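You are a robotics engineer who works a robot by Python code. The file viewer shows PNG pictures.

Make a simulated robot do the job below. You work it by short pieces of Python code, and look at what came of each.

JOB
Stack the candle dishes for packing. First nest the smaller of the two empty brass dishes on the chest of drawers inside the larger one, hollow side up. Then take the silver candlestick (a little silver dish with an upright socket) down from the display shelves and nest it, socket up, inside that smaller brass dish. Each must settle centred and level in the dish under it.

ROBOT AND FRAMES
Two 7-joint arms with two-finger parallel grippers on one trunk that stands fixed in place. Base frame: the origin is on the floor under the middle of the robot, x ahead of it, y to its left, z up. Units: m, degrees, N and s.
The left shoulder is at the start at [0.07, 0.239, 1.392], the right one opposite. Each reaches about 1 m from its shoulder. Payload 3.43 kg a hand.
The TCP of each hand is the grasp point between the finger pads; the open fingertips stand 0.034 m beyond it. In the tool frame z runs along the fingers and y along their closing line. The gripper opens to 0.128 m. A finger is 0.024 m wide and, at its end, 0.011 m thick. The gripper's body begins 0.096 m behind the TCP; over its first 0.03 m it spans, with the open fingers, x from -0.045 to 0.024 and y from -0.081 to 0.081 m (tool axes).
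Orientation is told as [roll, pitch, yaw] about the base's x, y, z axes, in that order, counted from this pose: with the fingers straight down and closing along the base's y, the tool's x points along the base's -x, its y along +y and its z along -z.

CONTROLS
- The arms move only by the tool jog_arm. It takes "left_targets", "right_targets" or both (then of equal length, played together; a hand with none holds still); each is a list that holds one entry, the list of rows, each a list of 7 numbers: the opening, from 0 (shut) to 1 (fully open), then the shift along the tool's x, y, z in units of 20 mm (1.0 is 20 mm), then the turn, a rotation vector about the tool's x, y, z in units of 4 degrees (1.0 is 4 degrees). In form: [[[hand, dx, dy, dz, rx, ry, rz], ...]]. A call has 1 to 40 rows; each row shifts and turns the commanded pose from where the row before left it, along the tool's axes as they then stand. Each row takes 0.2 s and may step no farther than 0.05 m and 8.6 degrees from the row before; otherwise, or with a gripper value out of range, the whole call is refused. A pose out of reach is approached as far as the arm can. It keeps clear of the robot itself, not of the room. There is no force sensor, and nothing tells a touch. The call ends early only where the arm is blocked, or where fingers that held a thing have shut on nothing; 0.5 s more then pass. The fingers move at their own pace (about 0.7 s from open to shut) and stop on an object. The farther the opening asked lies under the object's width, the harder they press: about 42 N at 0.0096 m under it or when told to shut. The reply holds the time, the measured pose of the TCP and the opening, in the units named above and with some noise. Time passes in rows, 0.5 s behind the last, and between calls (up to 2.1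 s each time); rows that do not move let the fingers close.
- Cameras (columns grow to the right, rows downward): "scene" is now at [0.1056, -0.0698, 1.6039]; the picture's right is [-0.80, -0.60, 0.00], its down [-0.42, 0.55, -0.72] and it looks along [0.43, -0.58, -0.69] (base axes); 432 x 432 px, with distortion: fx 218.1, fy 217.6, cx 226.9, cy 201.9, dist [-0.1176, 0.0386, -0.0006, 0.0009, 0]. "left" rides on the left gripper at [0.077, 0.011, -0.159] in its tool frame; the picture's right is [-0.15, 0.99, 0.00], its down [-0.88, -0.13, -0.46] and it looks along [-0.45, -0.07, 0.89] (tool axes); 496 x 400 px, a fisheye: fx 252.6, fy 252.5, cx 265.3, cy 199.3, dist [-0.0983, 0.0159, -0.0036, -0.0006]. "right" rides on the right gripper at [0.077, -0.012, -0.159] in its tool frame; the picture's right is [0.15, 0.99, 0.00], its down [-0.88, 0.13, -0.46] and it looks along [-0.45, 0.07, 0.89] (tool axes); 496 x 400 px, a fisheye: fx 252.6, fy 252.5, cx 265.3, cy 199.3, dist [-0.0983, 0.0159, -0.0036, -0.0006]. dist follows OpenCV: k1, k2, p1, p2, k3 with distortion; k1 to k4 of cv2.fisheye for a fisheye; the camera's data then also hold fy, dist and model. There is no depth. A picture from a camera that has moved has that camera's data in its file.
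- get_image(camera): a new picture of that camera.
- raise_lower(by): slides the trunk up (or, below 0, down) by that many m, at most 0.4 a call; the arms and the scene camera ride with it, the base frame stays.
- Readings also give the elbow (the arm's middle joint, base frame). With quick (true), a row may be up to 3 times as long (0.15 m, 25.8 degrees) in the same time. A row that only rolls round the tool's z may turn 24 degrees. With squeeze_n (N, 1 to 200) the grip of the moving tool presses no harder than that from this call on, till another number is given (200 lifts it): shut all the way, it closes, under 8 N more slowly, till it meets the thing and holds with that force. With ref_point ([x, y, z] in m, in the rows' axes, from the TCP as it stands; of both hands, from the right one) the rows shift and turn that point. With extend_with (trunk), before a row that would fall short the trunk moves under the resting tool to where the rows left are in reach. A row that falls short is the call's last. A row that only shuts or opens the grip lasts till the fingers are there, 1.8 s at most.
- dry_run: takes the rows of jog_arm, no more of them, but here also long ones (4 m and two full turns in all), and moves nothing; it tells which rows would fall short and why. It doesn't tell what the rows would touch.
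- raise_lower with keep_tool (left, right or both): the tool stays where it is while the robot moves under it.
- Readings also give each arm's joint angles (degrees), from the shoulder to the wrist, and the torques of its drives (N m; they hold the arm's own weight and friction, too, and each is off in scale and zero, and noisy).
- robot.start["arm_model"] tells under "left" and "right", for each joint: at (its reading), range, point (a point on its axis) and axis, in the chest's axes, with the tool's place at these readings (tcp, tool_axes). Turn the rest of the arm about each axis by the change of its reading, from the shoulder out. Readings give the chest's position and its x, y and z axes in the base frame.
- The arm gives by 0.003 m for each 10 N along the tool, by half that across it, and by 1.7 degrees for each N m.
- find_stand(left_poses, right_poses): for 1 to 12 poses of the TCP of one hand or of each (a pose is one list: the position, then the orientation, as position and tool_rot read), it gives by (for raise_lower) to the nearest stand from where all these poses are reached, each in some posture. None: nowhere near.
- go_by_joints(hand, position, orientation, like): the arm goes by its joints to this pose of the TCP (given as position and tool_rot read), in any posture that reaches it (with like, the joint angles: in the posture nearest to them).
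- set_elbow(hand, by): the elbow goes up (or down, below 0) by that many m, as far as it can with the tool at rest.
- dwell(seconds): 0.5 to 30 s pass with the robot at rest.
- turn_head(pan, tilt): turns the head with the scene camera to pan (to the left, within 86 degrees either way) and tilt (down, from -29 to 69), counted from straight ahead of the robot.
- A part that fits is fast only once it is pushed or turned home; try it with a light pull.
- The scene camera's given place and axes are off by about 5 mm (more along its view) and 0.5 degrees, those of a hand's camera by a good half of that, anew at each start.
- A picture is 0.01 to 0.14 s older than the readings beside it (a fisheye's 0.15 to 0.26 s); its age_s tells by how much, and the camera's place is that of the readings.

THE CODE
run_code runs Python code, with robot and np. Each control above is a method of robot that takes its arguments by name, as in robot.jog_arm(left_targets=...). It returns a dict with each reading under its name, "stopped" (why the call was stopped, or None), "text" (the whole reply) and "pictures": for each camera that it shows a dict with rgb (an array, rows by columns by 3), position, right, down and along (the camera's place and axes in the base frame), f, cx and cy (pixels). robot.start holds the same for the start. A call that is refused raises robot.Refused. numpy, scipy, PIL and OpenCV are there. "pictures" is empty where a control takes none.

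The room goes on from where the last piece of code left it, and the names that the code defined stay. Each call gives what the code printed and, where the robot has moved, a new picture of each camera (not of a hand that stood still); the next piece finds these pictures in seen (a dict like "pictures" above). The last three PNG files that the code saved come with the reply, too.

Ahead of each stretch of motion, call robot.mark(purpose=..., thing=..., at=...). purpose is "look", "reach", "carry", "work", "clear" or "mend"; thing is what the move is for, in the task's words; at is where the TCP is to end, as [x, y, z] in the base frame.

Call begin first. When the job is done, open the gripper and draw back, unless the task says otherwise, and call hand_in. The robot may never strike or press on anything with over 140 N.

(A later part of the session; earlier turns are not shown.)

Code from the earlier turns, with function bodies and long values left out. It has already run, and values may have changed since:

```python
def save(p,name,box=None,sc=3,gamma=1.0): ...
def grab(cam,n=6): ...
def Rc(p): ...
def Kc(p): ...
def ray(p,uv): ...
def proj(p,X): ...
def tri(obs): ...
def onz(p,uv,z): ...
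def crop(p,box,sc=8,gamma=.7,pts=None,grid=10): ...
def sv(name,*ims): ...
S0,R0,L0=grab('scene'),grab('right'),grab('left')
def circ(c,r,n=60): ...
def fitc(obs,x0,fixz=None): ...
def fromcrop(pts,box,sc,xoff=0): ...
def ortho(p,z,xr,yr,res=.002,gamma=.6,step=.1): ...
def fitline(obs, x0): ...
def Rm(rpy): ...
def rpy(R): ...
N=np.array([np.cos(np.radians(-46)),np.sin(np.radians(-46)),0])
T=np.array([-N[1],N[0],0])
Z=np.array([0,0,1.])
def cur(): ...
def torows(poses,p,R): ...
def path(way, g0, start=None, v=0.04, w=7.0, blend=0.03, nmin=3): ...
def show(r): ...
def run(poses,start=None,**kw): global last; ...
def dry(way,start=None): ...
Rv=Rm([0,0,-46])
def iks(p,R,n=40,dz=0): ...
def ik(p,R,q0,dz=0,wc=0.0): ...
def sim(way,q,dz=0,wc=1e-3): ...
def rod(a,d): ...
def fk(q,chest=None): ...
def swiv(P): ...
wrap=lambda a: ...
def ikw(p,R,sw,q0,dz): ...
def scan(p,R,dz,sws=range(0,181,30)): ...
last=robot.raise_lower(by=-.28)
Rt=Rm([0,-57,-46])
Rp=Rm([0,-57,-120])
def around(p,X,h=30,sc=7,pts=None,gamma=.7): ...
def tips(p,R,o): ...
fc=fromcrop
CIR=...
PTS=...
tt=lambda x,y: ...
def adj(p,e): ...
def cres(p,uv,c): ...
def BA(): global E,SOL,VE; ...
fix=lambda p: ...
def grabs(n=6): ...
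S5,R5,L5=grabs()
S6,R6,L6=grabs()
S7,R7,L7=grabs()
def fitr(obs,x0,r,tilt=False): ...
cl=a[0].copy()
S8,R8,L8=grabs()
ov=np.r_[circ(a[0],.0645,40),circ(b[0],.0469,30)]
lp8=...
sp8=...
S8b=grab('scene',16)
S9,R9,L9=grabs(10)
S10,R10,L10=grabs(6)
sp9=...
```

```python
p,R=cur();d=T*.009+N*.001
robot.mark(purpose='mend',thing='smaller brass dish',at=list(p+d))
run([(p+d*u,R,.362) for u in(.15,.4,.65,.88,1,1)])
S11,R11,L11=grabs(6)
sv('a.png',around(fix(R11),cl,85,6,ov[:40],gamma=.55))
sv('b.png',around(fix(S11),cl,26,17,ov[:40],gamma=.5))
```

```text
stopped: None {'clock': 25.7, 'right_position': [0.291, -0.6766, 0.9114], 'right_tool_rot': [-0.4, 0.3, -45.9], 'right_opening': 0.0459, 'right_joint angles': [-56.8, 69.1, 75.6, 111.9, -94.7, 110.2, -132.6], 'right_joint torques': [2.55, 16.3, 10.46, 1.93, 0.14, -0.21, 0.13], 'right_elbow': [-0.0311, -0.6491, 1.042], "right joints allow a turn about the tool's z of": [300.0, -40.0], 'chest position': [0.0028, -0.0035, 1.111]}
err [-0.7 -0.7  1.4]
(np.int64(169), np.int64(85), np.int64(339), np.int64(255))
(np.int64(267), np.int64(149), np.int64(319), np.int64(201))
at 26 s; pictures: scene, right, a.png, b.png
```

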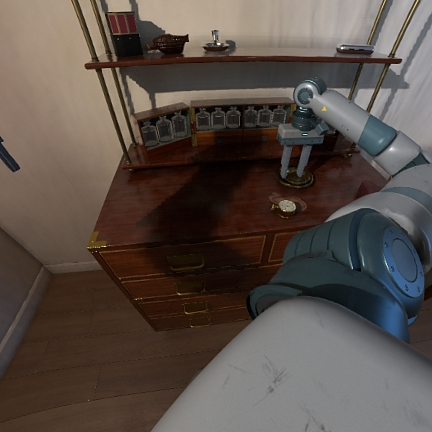

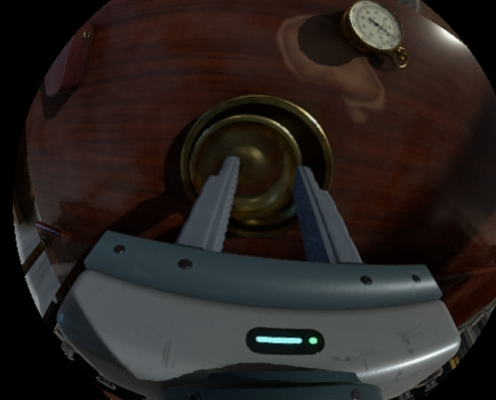

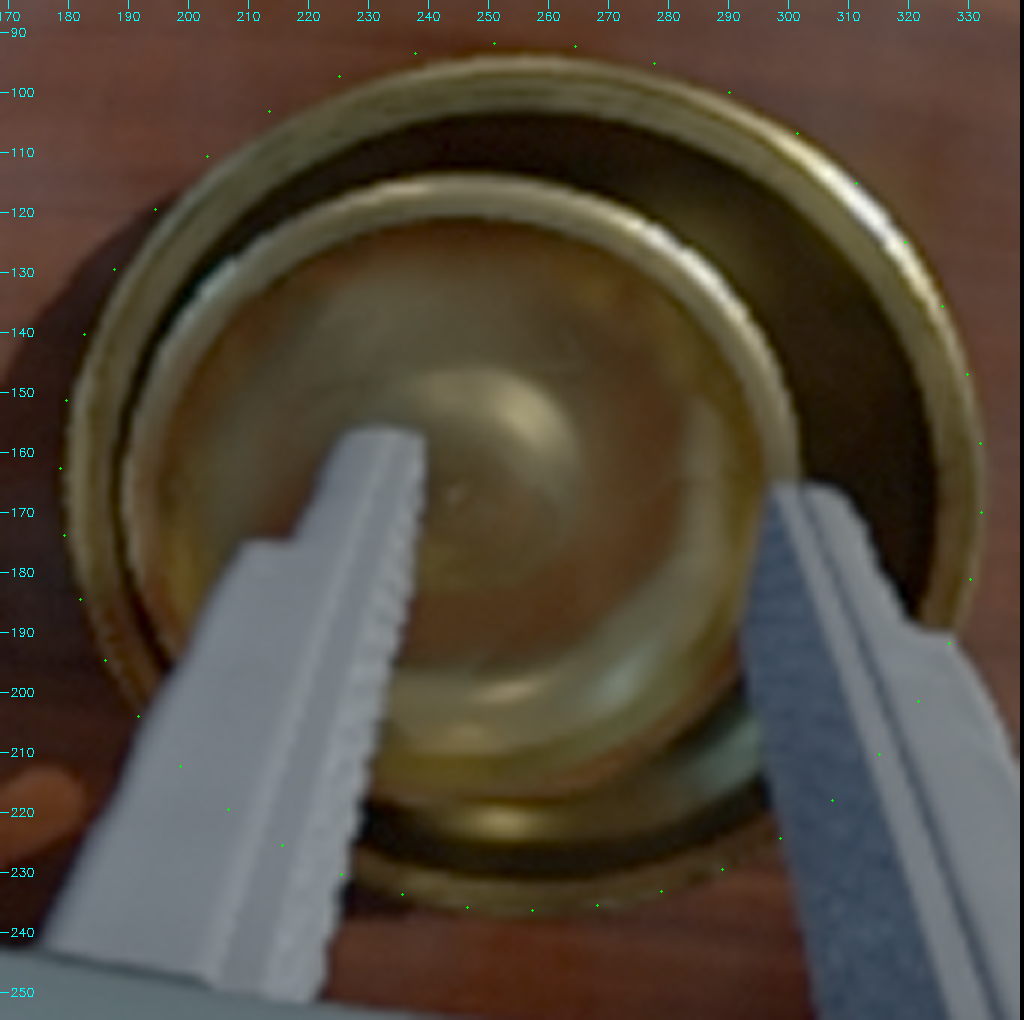

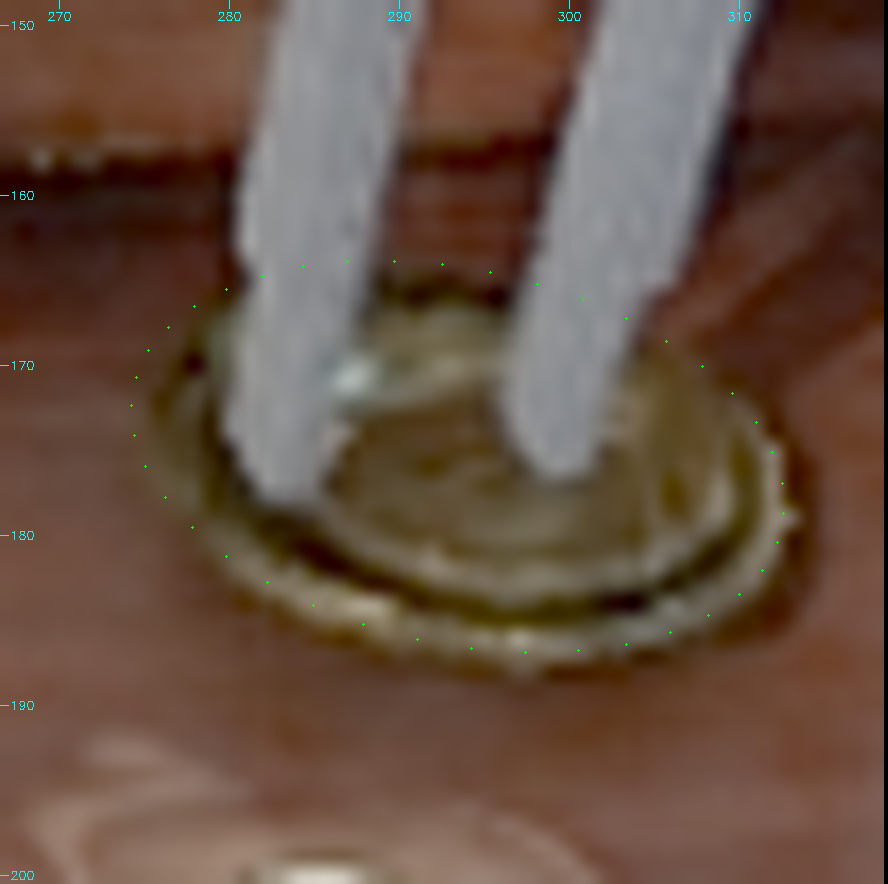

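```python
p,R=cur();cl=np.array([.2832,-.682,.879]);c0=np.array([cl[0],cl[1],0])+N*.0008
g=.362
robot.mark(purpose='mend',thing='smaller brass dish',at=list(c0+T*.0015+Z*.908))
W=[p+Z*.003,p+Z*.007,c0+T*.005+Z*.921,c0-T*.003+Z*.921,c0-T*.008+Z*.918,c0-T*.009+Z*.913,c0-T*.009+Z*.909,c0-T*.008+Z*.908,c0-T*.0055+Z*.908,c0-T*.003+Z*.908,c0-T*.0005+Z*.908,c0+T*.0015+Z*.908]
run([(w,Rv,g) for w in W])
S12,R12,L12=grabs(6)
sv('a.png',around(fix(R12),cl,85,6,circ(cl,.0645,40),gamma=.55))
sv('b.png',around(fix(S12),cl,26,17,circ(cl,.0645,40),gamma=.5))
```

```text
stopped: None {'clock': 28.6, 'right_position': [0.2854, -0.682, 0.9053], 'right_tool_rot': [0.0, -0.2, -45.6], 'right_opening': 0.0459, 'right_joint angles': [-56.2, 67.8, 75.4, 111.9, -95.6, 110.0, -133.9], 'right_joint torques': [2.04, 16.51, 10.39, 1.18, 0.02, -0.25, 0.07], 'right_elbow': [-0.0363, -0.6482, 1.0304], "right joints allow a turn about the tool's z of": [300.0, -30.0], 'chest position': [0.0028, -0.0035, 1.111]}
err [ 0.6 -0.5 -2.7]
(np.int64(178), np.int64(90), np.int64(348), np.int64(260))
(np.int64(267), np.int64(149), np.int64(319), np.int64(201))
at 29 s; pictures: scene, right, a.png, b.png
```

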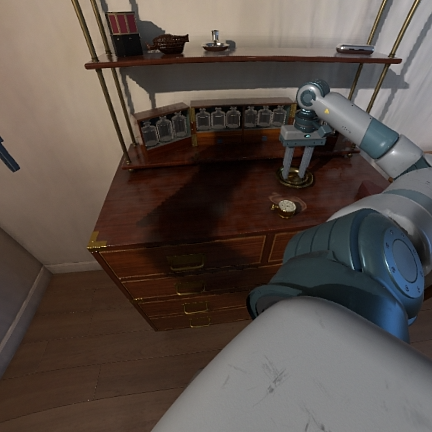

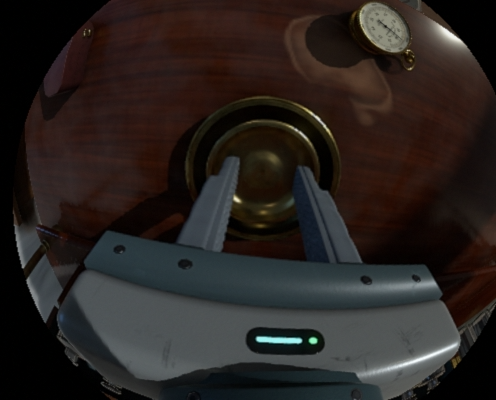

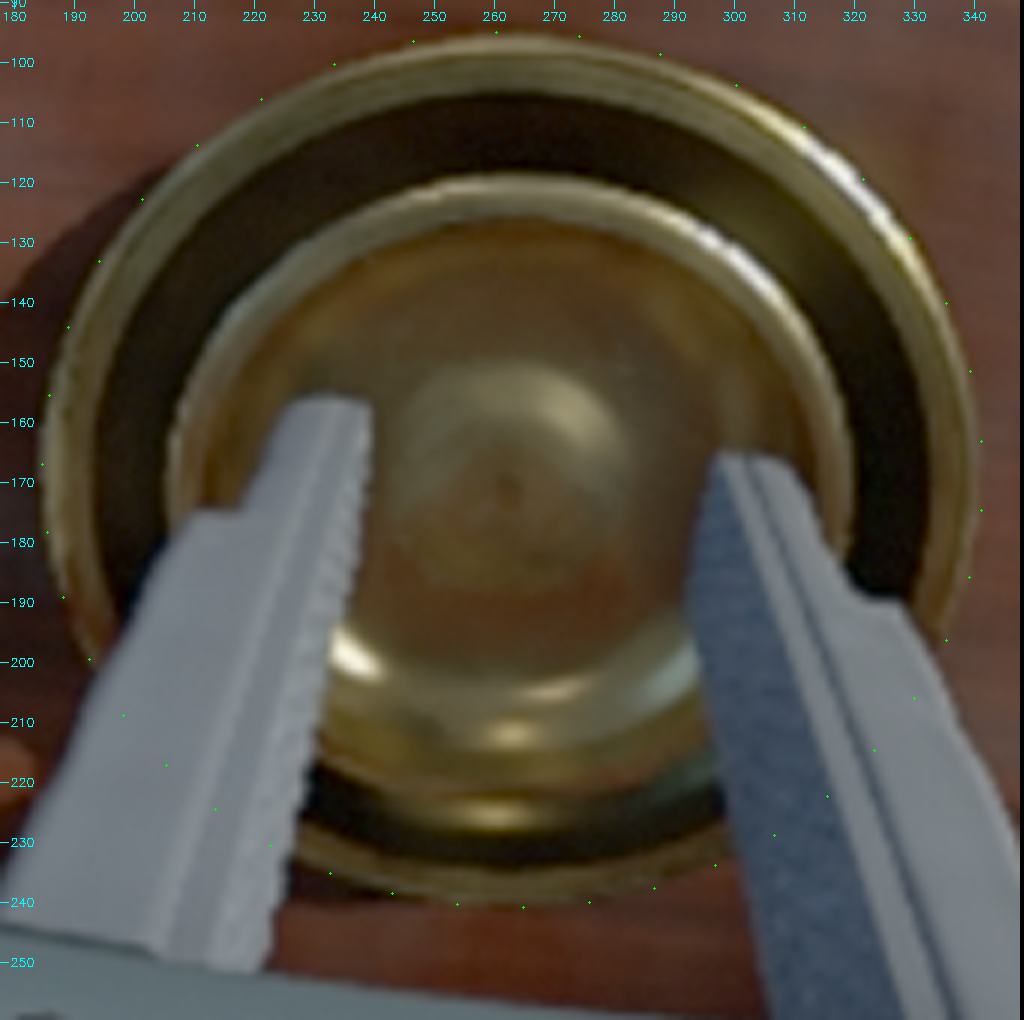

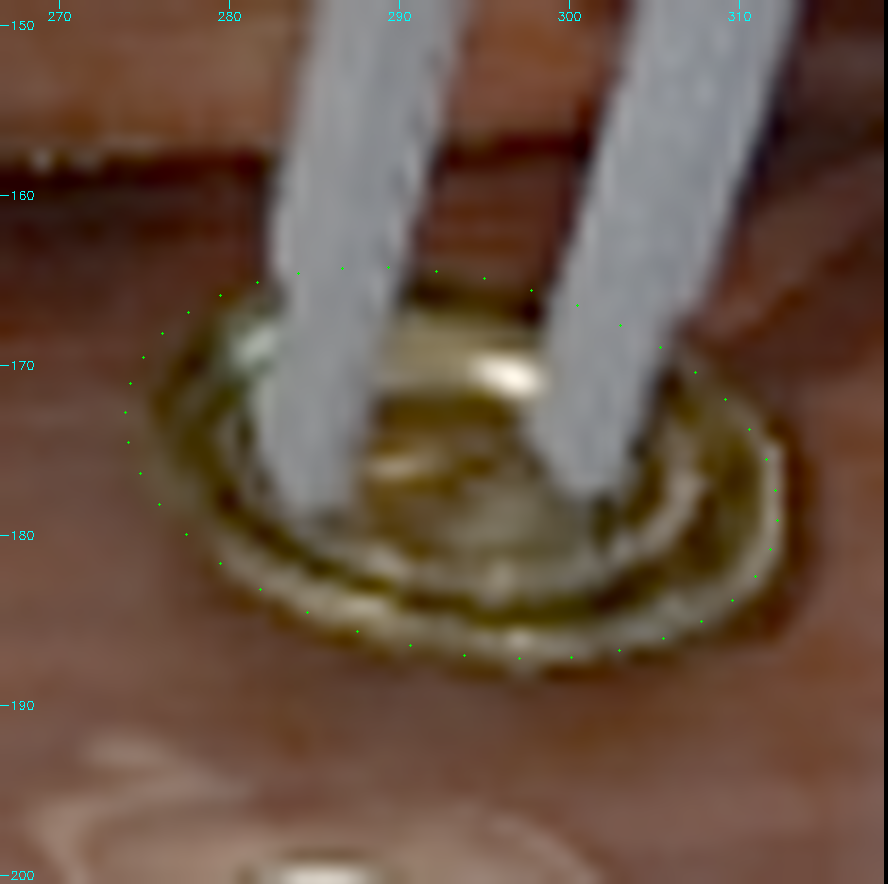

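```python
CIR['silver'].append((S5,fc([(160,555),(250,586),(445,596),(640,580),(735,548),(600,518),(300,517)],(193,18),20)))
PTS['sock'].append((S5,fc([(443,252)],(193,18),20)[0]))
BA()
print('mid shelf front top',fitline([(fix(S0),[(120,157),(170,154),(210,151),(300,145.5),(345,143)]),(fix(L0),[(20,147),(40,174),(94,223),(118,241)]),(fix(S5),[(88,63.7),(150,60),(194,57.6),(236,56.3),(300,56.3),(395,58.3)])],[-.8,.78,1.22]))
print('mid shelf front bottom',fitline([(fix(S0),[(121,160),(170,156.5),(210,152.7),(300,147.6),(345,145)]),(fix(S5),[(88,69.5),(150,64.8),(236,61),(300,61.4),(395,63.3)])],[-.8,.78,1.22]))
def onn(p,uv,n):
    d=ray(p,uv);return p['position']+d*(n-p['position']@N)/(d@N)
for uv in[(93,84.5),(150,81),(230,76.8),(300,76),(370,77.5)]:print('top shelf bottom',onn(fix(S0),uv,.775).round(3))
X=onn(fix(S5),(188.5,38),.875);print('fish tail',X,X@T,SOL['silver'][:3]@T,SOL['silver'][:3]@N)
cc=np.r_[SOL['silver'][:2],1.255]
up=np.array([cl[0],cl[1],.965])
qa,e=ik(up,Rv,last['right_joint angles'])
pre=cc-N*.18+Z*.025
for like in([10,126,18,124,-102,85,-94],[-1,115,37,124,-106,99,-98],[-20,108,60,124,-110,108,-102]):
    q1,e=ik(pre,Rt,like);print(q1.round(0),e)
    for u in np.linspace(0,1,9):
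        a_,b_,P=fk(qa+(q1-qa)*u);tip=a_+b_[:,2]*.034;print('   ',a_.round(3),rpy(b_).round(0),'tip n %.3f z %.3f'%(tip@N,tip[2]),'wrist n %.3f z %.3f'%(P[5]@N,P[5][2]),P[3].round(2))
rest=[(pre,Rt,.4),(cc,Rt,.4),(pre,Rt,.4),(cl+Z*.12,Rp,.4),(cl+Z*.04,Rp,.4)]
for mid in([(cl+Z*.12+T*.15-N*.08,Rm([0,-15,-46]),.4)],[(cl+Z*.1+T*.25-N*.08,Rm([0,-10,-46]),.4)],[(cl+Z*.17+T*.1-N*.02,Rm([0,-45,-46]),.4)],[(cl+Z*.15+T*.25-N*.03,Rm([0,-35,-46]),.4)]):
    dry([(up,Rv,.4)]+mid+rest)
```

```text
E [[ 0.9  0.6  9.5  1.5  0.3 -8. ]
 [ 0.3  1.2  0.2 -3.  -0.9  0.9]
 [ 0.2  1.6  4.4 -1.1 -0.3  1.2]] bias 0.15725138124210342 rms 0.5479294231282366
small [ 0.461  -0.2987  0.8712  0.0473] [0.6 0.5 1.5 0.3]
large [ 0.278  -0.6878  0.8789  0.0643] [0.7 0.8 1.3 0.4]
silver [ 0.5964 -0.6626  1.2301  0.0425] [1.9 2.9 2.  0.8]
A [ 0.5585 -0.1472  0.8569] [1.3 0.8 2.2]
B [ 0.58   -0.1268  0.8575] [1.4 0.9 2.3]
C [ 0.5776 -0.0988  0.8585] [1.4 1.  2.3]
D [ 0.6063 -0.1519  0.8562] [2.  1.1 3.2]
sock [ 0.5961 -0.6629  1.268 ] [2.2 3.6 2.1]
shelfL [ 0.763  -0.3439  1.2139] [5.7 2.8 2.4]
mid shelf front top (np.float64(-45.0), array([0.7747, 1.2171]), np.float64(0.5))
mid shelf front bottom (np.float64(-44.6), array([0.7835, 1.2034]), np.float64(0.24))
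top shelf bottom [ 0.759 -0.344  1.445]
top shelf bottom [ 0.65  -0.45   1.444]
top shelf bottom [ 0.495 -0.6    1.446]
top shelf bottom [ 0.35  -0.739  1.448]
top shelf bottom [ 0.188 -0.896  1.448]
fish tail [ 0.63969537 -0.59864651  1.25102289] 0.04430352887149548 -0.03125305995600883 0.8909072751227401
[  10.  127.   19.  124. -100.   85.  -95.] 1.768328990444252e-06
    [ 0.283 -0.682  0.965] [  0.  -0. -46.] tip n 0.687 z 0.931 wrist n 0.687 z 1.201 [-0.02 -0.66  1.06]
    [ 0.353 -0.652  0.984] [  1.  -6. -43.] tip n 0.717 z 0.950 wrist n 0.691 z 1.219 [ 0.03 -0.67  1.07]
    [ 0.41  -0.619  1.015] [  1. -12. -40.] tip n 0.738 z 0.982 wrist n 0.682 z 1.246 [ 0.07 -0.67  1.1 ]
    [ 0.454 -0.588  1.054] [  1. -19. -38.] tip n 0.749 z 1.022 wrist n 0.662 z 1.277 [ 0.11 -0.67  1.14]
    [ 0.483 -0.562  1.098] [ -0. -27. -37.] tip n 0.754 z 1.067 wrist n 0.635 z 1.309 [ 0.13 -0.66  1.19]
    [ 0.499 -0.541  1.144] [ -1. -34. -37.] tip n 0.755 z 1.115 wrist n 0.604 z 1.339 [ 0.13 -0.65  1.24]
    [ 0.502 -0.53   1.19 ] [ -2. -42. -38.] tip n 0.752 z 1.165 wrist n 0.573 z 1.366 [ 0.12 -0.63  1.29]
    [ 0.493 -0.527  1.236] [ -2. -50. -40.] tip n 0.747 z 1.214 wrist n 0.542 z 1.389 [ 0.09 -0.6   1.34]
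    [ 0.471 -0.533  1.28 ] [  0. -57. -46.] tip n 0.739 z 1.261 wrist n 0.513 z 1.409 [ 0.05 -0.58  1.38]
[  -1.  117.   38.  124. -105.   99.  -98.] 1.2580777662295894e-06
    [ 0.283 -0.682  0.965] [  0.  -0. -46.] tip n 0.687 z 0.931 wrist n 0.687 z 1.201 [-0.02 -0.66  1.06]
    [ 0.339 -0.661  0.985] [  0.  -5. -44.] tip n 0.714 z 0.952 wrist n 0.688 z 1.220 [ 0.02 -0.67  1.07]
    [ 0.386 -0.638  1.015] [  0. -12. -42.] tip n 0.734 z 0.982 wrist n 0.680 z 1.246 [ 0.06 -0.67  1.09]
    [ 0.425 -0.615  1.052] [ -0. -18. -41.] tip n 0.748 z 1.020 wrist n 0.663 z 1.276 [ 0.09 -0.67  1.12]
    [ 0.453 -0.593  1.094] [ -1. -26. -40.] tip n 0.756 z 1.064 wrist n 0.640 z 1.307 [ 0.11 -0.67  1.15]
    [ 0.472 -0.573  1.14 ] [ -1. -33. -40.] tip n 0.759 z 1.111 wrist n 0.611 z 1.337 [ 0.12 -0.66  1.19]
    [ 0.481 -0.556  1.187] [ -2. -41. -41.] tip n 0.756 z 1.161 wrist n 0.579 z 1.365 [ 0.13 -0.65  1.24]
    [ 0.481 -0.542  1.234] [ -1. -49. -43.] tip n 0.750 z 1.211 wrist n 0.546 z 1.388 [ 0.12 -0.63  1.28]
    [ 0.471 -0.533  1.28 ] [  0. -57. -46.] tip n 0.739 z 1.261 wrist n 0.513 z 1.409 [ 0.1  -0.62  1.32]
[ -18.  111.   61.  124. -109.  110. -101.] 1.8971844438809503e-06
    [ 0.283 -0.682  0.965] [  0.  -0. -46.] tip n 0.687 z 0.931 wrist n 0.687 z 1.201 [-0.02 -0.66  1.06]
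    [ 0.328 -0.668  0.989] [ -1.  -6. -45.] tip n 0.712 z 0.955 wrist n 0.685 z 1.224 [ 0.01 -0.67  1.07]
    [ 0.367 -0.653  1.02 ] [ -1. -12. -44.] tip n 0.731 z 0.987 wrist n 0.676 z 1.251 [ 0.05 -0.67  1.09]
    [ 0.401 -0.635  1.056] [ -2. -18. -43.] tip n 0.746 z 1.024 wrist n 0.661 z 1.280 [ 0.08 -0.67  1.11]
    [ 0.428 -0.617  1.096] [ -3. -25. -43.] tip n 0.756 z 1.066 wrist n 0.640 z 1.309 [ 0.1  -0.67  1.13]
    [ 0.449 -0.597  1.14 ] [ -3. -33. -42.] tip n 0.760 z 1.111 wrist n 0.613 z 1.338 [ 0.12 -0.66  1.17]
    [ 0.464 -0.576  1.186] [ -3. -41. -43.] tip n 0.759 z 1.160 wrist n 0.582 z 1.364 [ 0.13 -0.66  1.2 ]
    [ 0.471 -0.555  1.233] [ -2. -49. -44.] tip n 0.752 z 1.210 wrist n 0.549 z 1.388 [ 0.14 -0.65  1.24]
    [ 0.471 -0.533  1.28 ] [  0. -57. -46.] tip n 0.739 z 1.261 wrist n 0.513 z 1.409 [ 0.14 -0.63  1.27]
right hand would fall short: row 3, 4 (row 3: joint 1, 6 at its end (1 is at the shoulder); short by 0.235 m and 31.0 degrees; another posture of the arm reaches the last pose; with extend_with the robot looks for a place from which the rows are in reach)
every row is in reach
right hand would fall short: row 2, 3, 4 (row 2: joint 4 at its end (1 is at the shoulder); short by 0.007 m and 2.0 degrees; another posture of the arm reaches the last pose; with extend_with the robot looks for a place from which the rows are in reach)
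every row is in reach
at 29 s; pictures: scene
```

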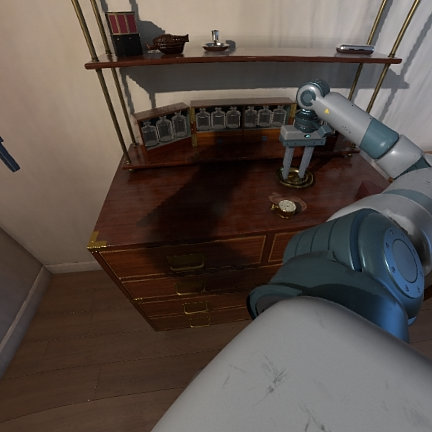

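```python
p,R=cur();up=np.array([p[0],p[1],.955])-T*.002
robot.mark(purpose='clear',thing='smaller brass dish',at=list(up))
run(path([(up,Rv,g)],g,v=.022),squeeze_n=200)
S13,R13,L13=grabs(6)
sv('a.png',around(fix(R13),cl,80,6,circ(cl,.0645,40),gamma=.55))
sv('b.png',around(fix(S13),cl,26,17,circ(cl,.0645,40),gamma=.5))
```

```text
stopped: None {'clock': 30.1, 'right_position': [0.2834, -0.6826, 0.9569], 'right_tool_rot': [0.1, -0.2, -46.1], 'right_opening': 0.0459, 'right_joint angles': [-58.8, 70.5, 84.0, 110.8, -91.5, 115.3, -132.4], 'right_joint torques': [1.4, 15.39, 10.78, 0.79, 0.13, -0.24, 0.09], 'right_elbow': [-0.0249, -0.6536, 1.0491], "right joints allow a turn about the tool's z of": [300.0, -40.0], 'chest position': [0.0027, -0.0034, 1.1105]}
err [-0.6  0.8  1.9]
(np.int64(184), np.int64(78), np.int64(344), np.int64(238))
(np.int64(267), np.int64(149), np.int64(319), np.int64(201))
at 30 s; pictures: scene, right, a.png, b.png
```

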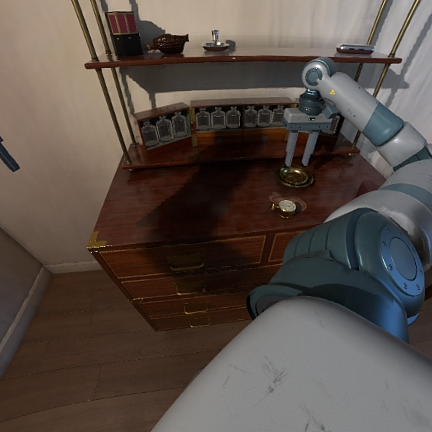

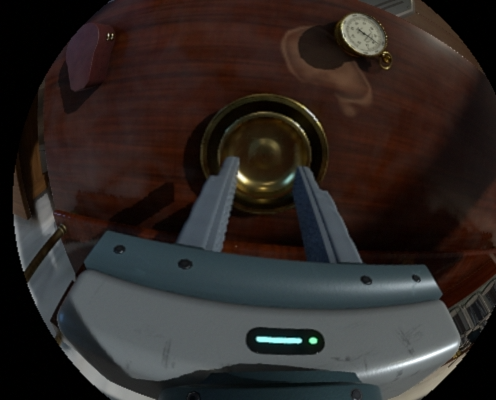

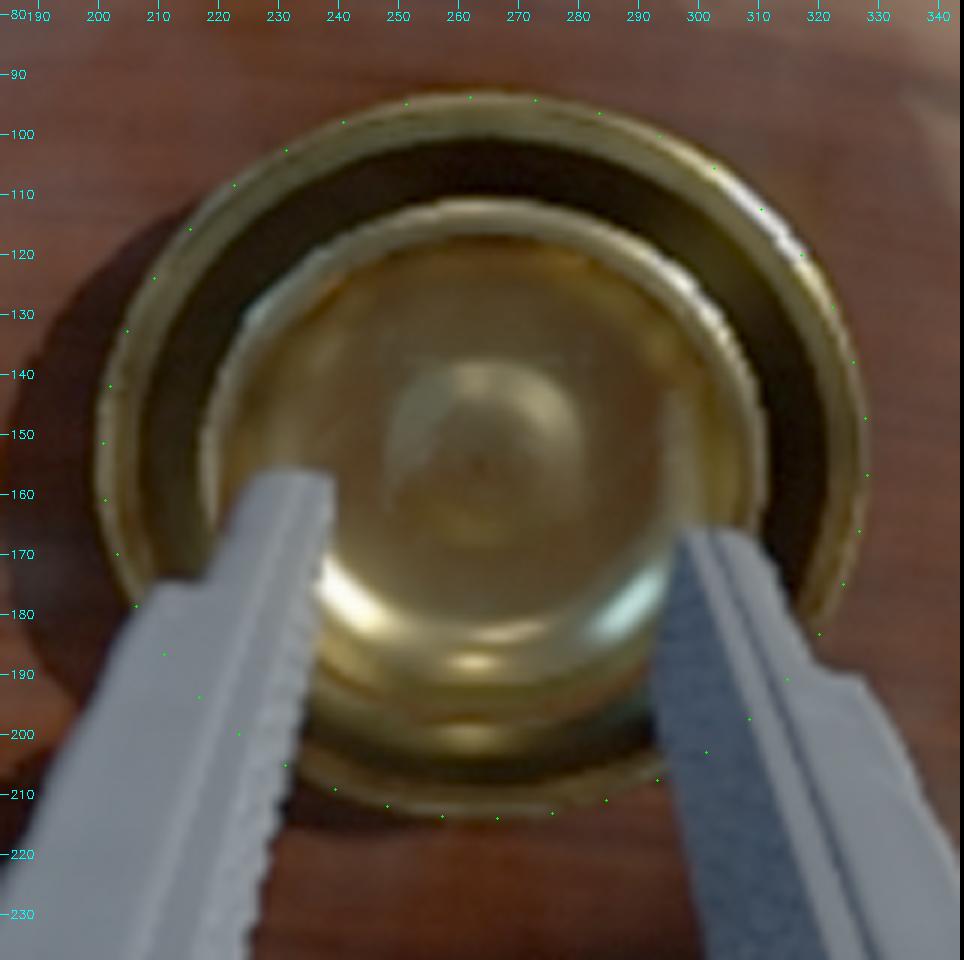

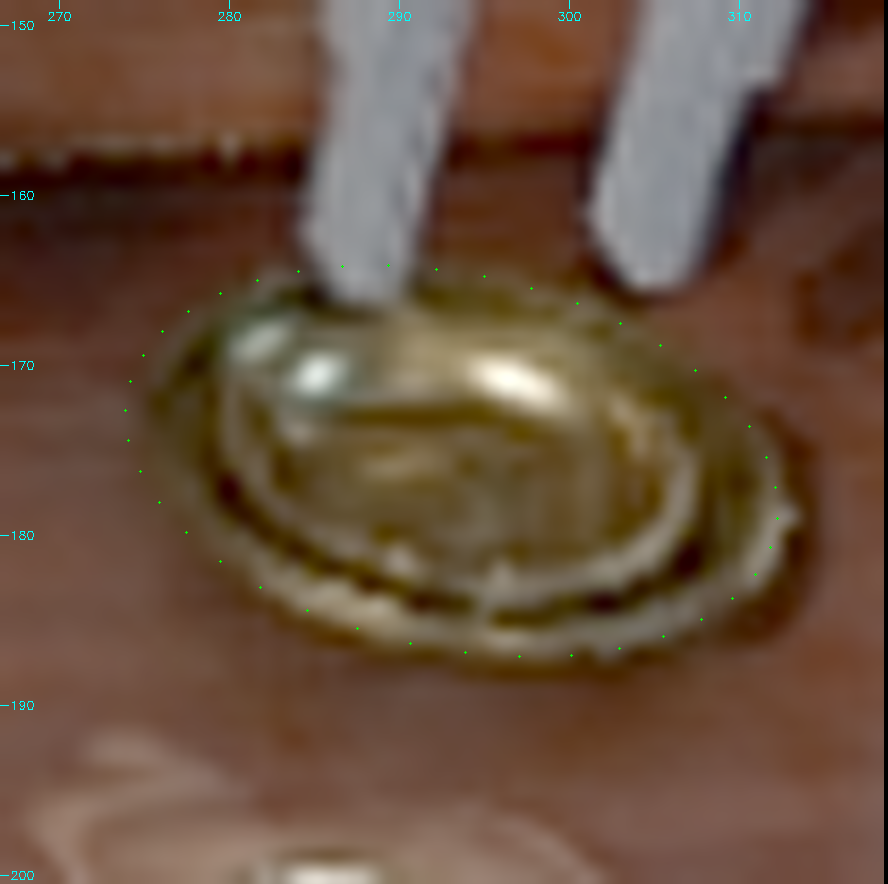

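```python
lp13=fc([(485,90),(345,118),(232,181),(125,330),(95,460),(125,598),(335,786),(485,819),(655,779),(843,586),(872,460),(835,305),(765,205),(660,131)],(184,78),6)
sp13=fc([(485,197),(380,215),(290,262),(225,345),(198,450),(210,535),(350,700),(485,730),(620,700),(762,520),(768,450),(735,330),(670,256),(580,211)],(184,78),6)
a=fitr([(fix(R13),lp13)],cl,.0645);b=fitr([(fix(R13),sp13)],cl,.0469);print(a,b)
cs2=b[0].copy()
pre=cc-N*.19+Z*.04
W=[(cl+Z*.12+T*.1-N*.03,Rm([0,-9,-46]),.4),(cl+Z*.15+T*.25-N*.04,Rm([0,-28,-46]),.45),(pre,Rt,.45)]
P=path(W,g,blend=.06);print(len(P))
for q,Q,_ in P:
    tip=q+Q[:,2]*.034;print('%.3f %.3f'%(tip@N,tip[2]),end=' | ')
gp=np.r_[cc[:2],1.259]-Rt[:,2]*.018
dry(P+[(gp,Rt,.4),(pre,Rt,.4),(cl+Z*.12,Rp,.4),(cl+Z*.04,Rp,.4)])
```

```text
(array([ 0.2823, -0.6815,  0.8809]), np.float64(0.39)) (array([ 0.2816, -0.6809,  0.8822]), np.float64(0.32))
16
0.685 0.928 | 0.679 0.937 | 0.671 0.951 | 0.666 0.963 | 0.663 0.974 | 0.663 0.982 | 0.664 0.993 | 0.668 1.013 | 0.674 1.042 | 0.683 1.080 | 0.693 1.119 | 0.702 1.158 | 0.711 1.197 | 0.720 1.237 | 0.726 1.263 | 0.729 1.276 | every row is in reach
at 30 s; pictures: scene
```

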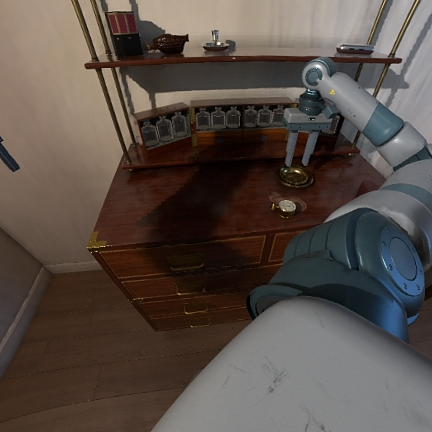

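```python
robot.mark(purpose='reach',thing='silver candlestick',at=list(gp))
run(P)
S14,R14,L14=grabs(6)
ov=np.r_[circ(SOL['silver'][:3],.0425,30),circ(SOL['sock'],.012,12)]
sv('a.png',around(fix(R14),cc,50,10,ov))
sv('b.png',crop(S14,(80,0,432,260),3.5,grid=50))
```

```text
stopped: None {'clock': 33.8, 'right_position': [0.4639, -0.5282, 1.2962], 'right_tool_rot': [0.0, -56.7, -46.0], 'right_opening': 0.0561, 'right_joint angles': [0.1, 117.1, 40.4, 123.2, -102.5, 101.5, -98.8], 'right_joint torques': [11.37, 20.48, 8.36, -6.83, -1.2, -0.22, 0.07], 'right_elbow': [0.0945, -0.6087, 1.3282], "right joints allow a turn about the tool's z of": [270.0, -70.0], 'chest position': [0.0029, -0.0022, 1.113]}
err [-0.5 -2.3  1.2]
(np.int64(209), np.int64(131), np.int64(309), np.int64(231))
at 34 s; pictures: scene, right, a.png, b.png
```

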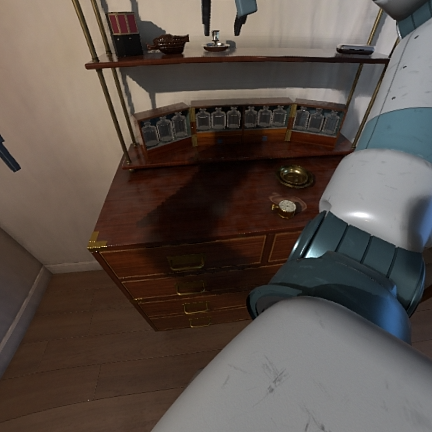

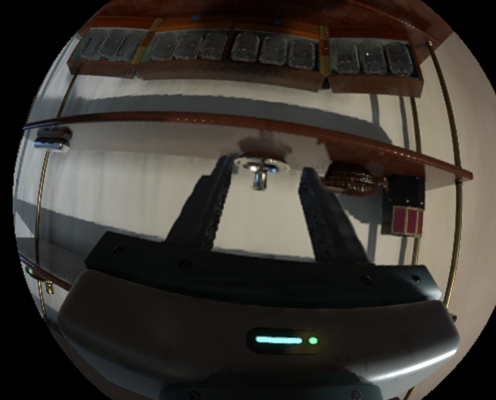

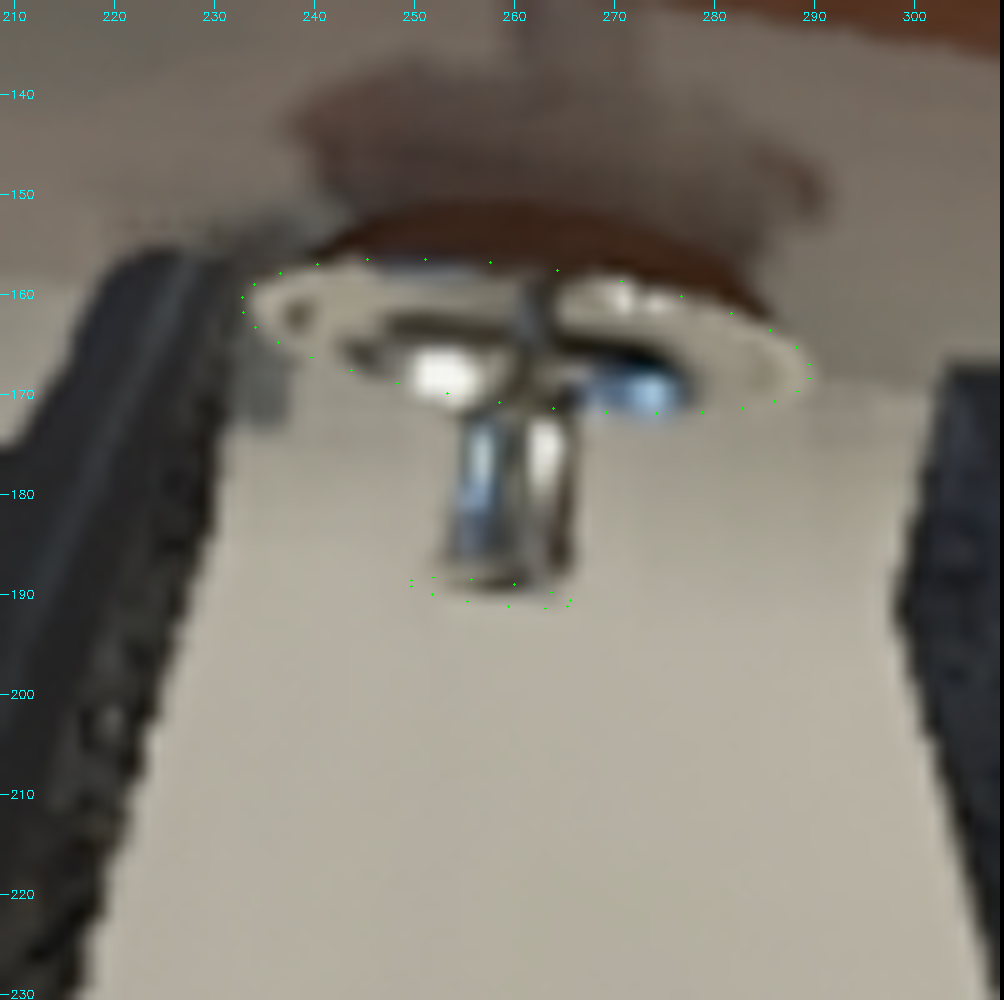

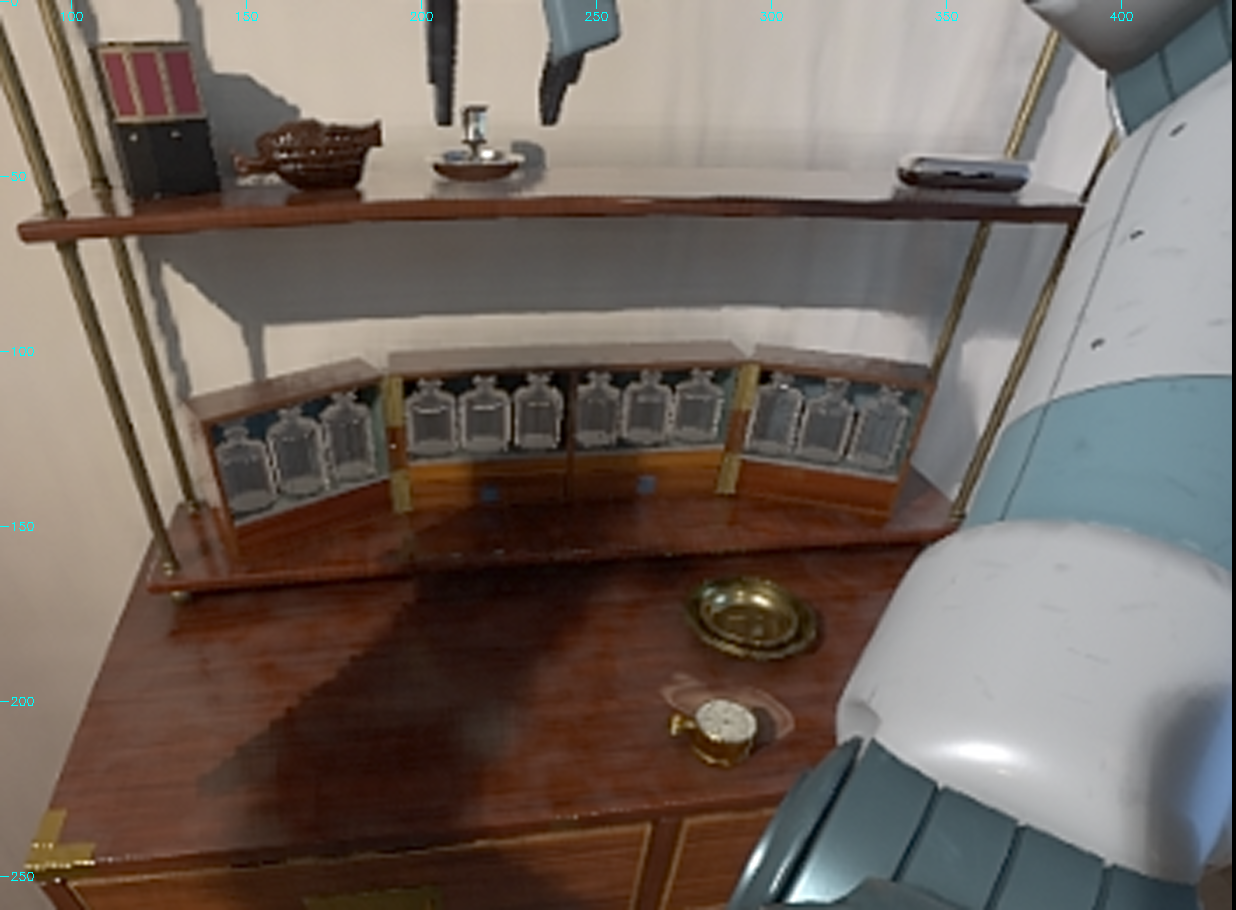

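```python
CIR['silver'].append((R14,fc([(247,300),(285,275),(330,263),(490,263),(620,278),(730,305),(775,325),(815,372),(650,415),(370,378)],(209,131),10)))
PTS['sock'].append((R14,fc([(503,578)],(209,131),10)[0]))
BA()
sh=np.array([np.array([.7071,-.7071,0])*.775+np.array([.7071,.7071,0])*t+Z*z for t in np.linspace(-.5,.3,41) for z in(1.446,1.216)])
sv('a.png',crop(fix(R14),(0,90,496,370),2.6,.5,pts=proj(fix(R14),sh),grid=50))
```

```text
E [[ 0.3  0.2  9.8  1.   0.8 -8.7]
 [ 0.3  1.3  0.3 -3.  -1.   0.8]
 [ 0.1  1.7  4.7 -0.6 -0.2  0.8]] bias 0.16932989229765055 rms 0.5494379747734176
small [ 0.4611 -0.2988  0.8712  0.0473] [0.5 0.5 1.5 0.3]
large [ 0.2781 -0.6878  0.8788  0.0643] [0.7 0.8 1.2 0.4]
silver [ 0.5968 -0.662   1.2301  0.0423] [1.7 2.  1.1 0.5]
A [ 0.5585 -0.1472  0.8569] [1.3 0.8 2.2]
B [ 0.58   -0.1268  0.8574] [1.4 0.9 2.2]
C [ 0.5775 -0.0988  0.8585] [1.4 0.9 2.2]
D [ 0.6062 -0.152   0.856 ] [1.9 1.1 3.1]
sock [ 0.5971 -0.6624  1.2664] [2.1 2.4 1.2]
shelfL [ 0.7634 -0.3438  1.2134] [5.7 2.7 2.3]
at 34 s; pictures: a.png
```

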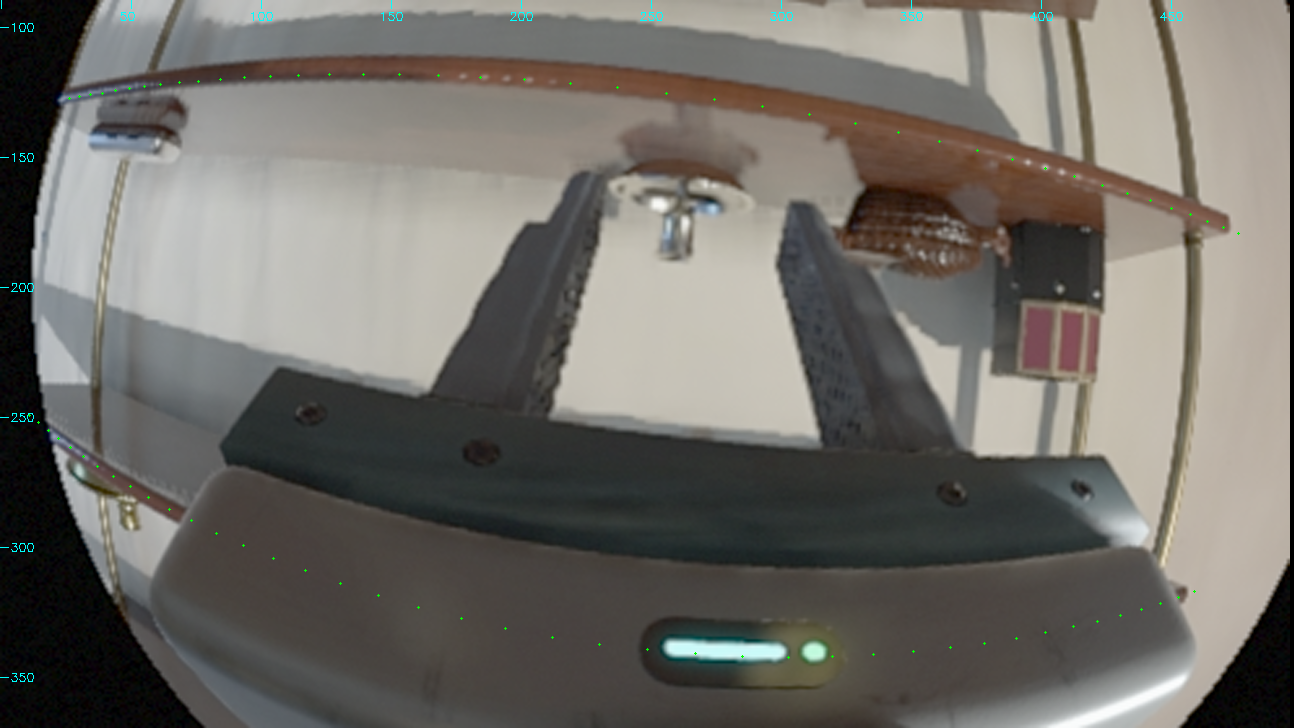

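```python
cc=np.r_[SOL['silver'][:2],1.257];gp=cc-Rt[:,2]*.018;print(gp)
robot.mark(purpose='reach',thing='silver candlestick',at=list(gp))
run(path([(gp-N*.04+Z*.012,Rt,.36),(gp,Rt,.36)],.45,v=.028))
S15,R15,L15=grabs(6)
p,R=cur()
ov=np.r_[circ(SOL['silver'][:3],.0423,30),circ(SOL['sock'],.011,12),tips(p,R,last['right_opening'])]
sv('a.png',around(fix(R15),cc-Z*.015,65,8,ov))
sv('b.png',crop(S15,(150,0,300,90),7,grid=50))
```

```text
[ 0.58628215 -0.65118446  1.2668035 ]
stopped: None {'clock': 36.2, 'right_position': [0.5874, -0.6526, 1.2656], 'right_tool_rot': [-0.4, -56.9, -45.8], 'right_opening': 0.0463, 'right_joint angles': [-13.1, 115.7, 34.9, 100.7, -114.3, 82.2, -111.8], 'right_joint torques': [18.18, 22.14, 10.63, -4.05, -1.26, -0.5, 0.13], 'right_elbow': [0.1423, -0.6171, 1.3023], "right joints allow a turn about the tool's z of": [290.0, -60.0], 'chest position': [0.0031, -0.0024, 1.1126]}
err [ 1.1 -1.4 -1.2]
(np.int64(201), np.int64(98), np.int64(331), np.int64(228))
at 36 s; pictures: scene, right, a.png, b.png
```

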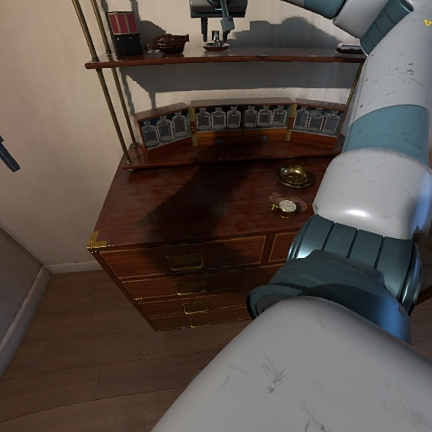

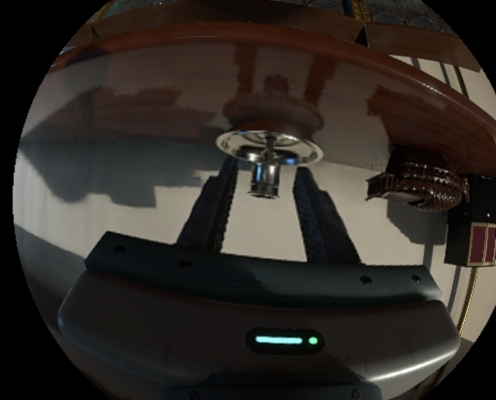

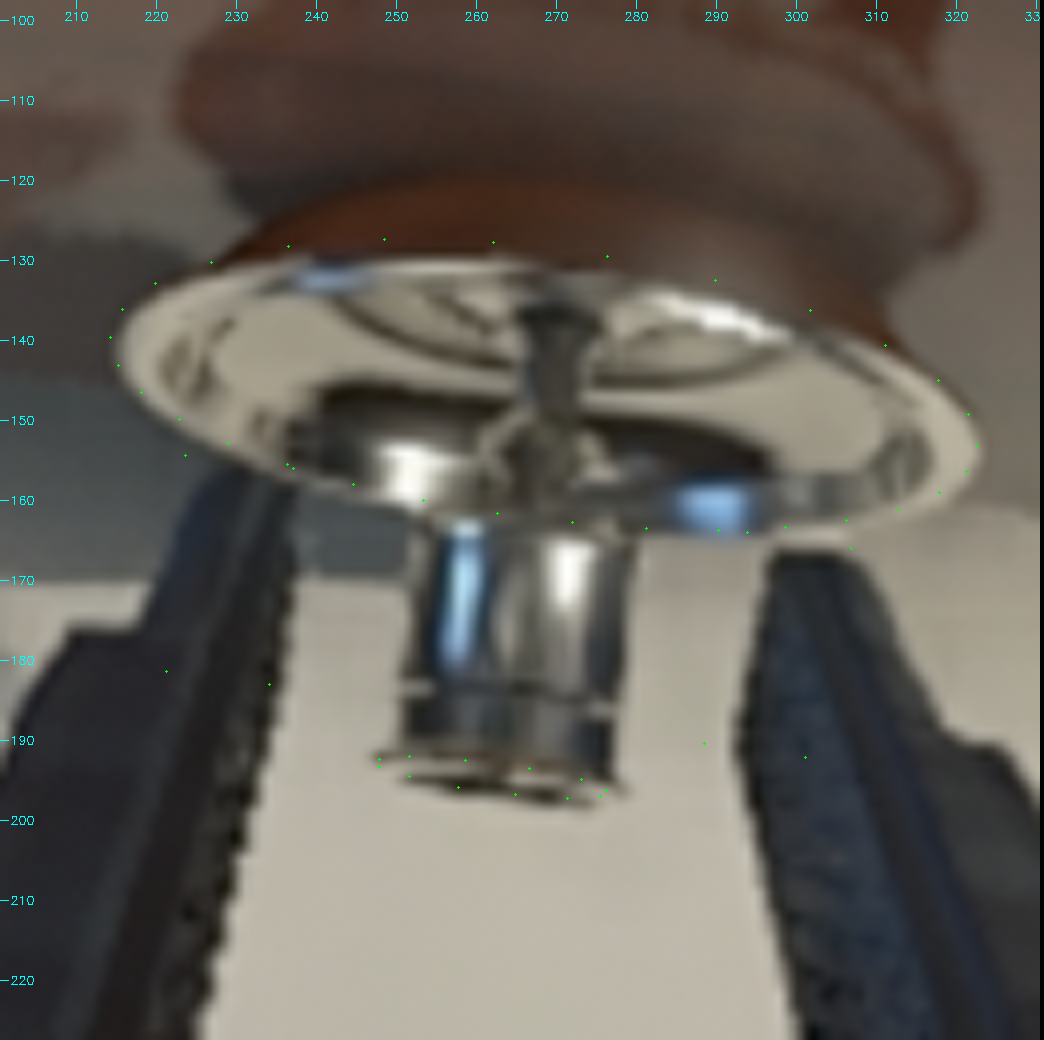

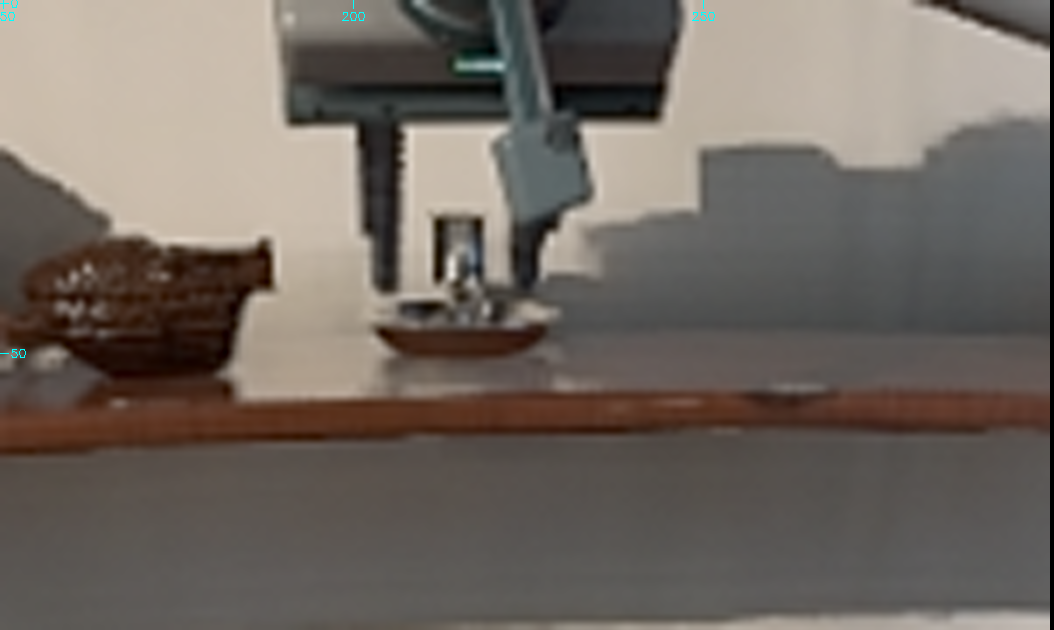

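```python
rim15=fc([(112,350),(140,305),(215,268),(380,256),(500,258),(610,270),(720,293),(810,322),(885,352),(950,400),(984,455),(940,505),(810,545),(700,540),(350,492),(230,455),(150,408)],(201,98),8)
print(fitr([(fix(R15),rim15)],SOL['silver'][:3],.0424),fitr([(fix(R15),rim15)],SOL['silver'][:3],.0424,True))
last=robot.jog_arm(right_targets=[[[0,0,0,0,0,0,0]]],squeeze_n=25);show(last)
S16,R16,L16=grabs(6)
sv('a.png',crop(fix(R16),(201,98,331,228),8,pts=rim15))
```

```text
(array([ 0.5966, -0.6612,  1.2316]), np.float64(0.34)) (array([ 0.5968, -0.6613,  1.2315,  0.0012, -0.0034]), np.float64(0.32))
stopped: None {'clock': 37.8, 'right_position': [0.5871, -0.6524, 1.2653], 'right_tool_rot': [-0.5, -57.1, -45.8], 'right_opening': 0.0236, 'right_joint angles': [-13.0, 115.7, 34.8, 101.0, -114.5, 82.2, -111.6], 'right_joint torques': [18.42, 23.55, 11.1, -4.32, -1.37, -0.53, 0.08], 'right_elbow': [0.1432, -0.6166, 1.3042], "right joints allow a turn about the tool's z of": [290.0, -60.0], 'chest position': [0.0032, -0.0025, 1.1126]}
at 38 s; pictures: scene, right, a.png
```

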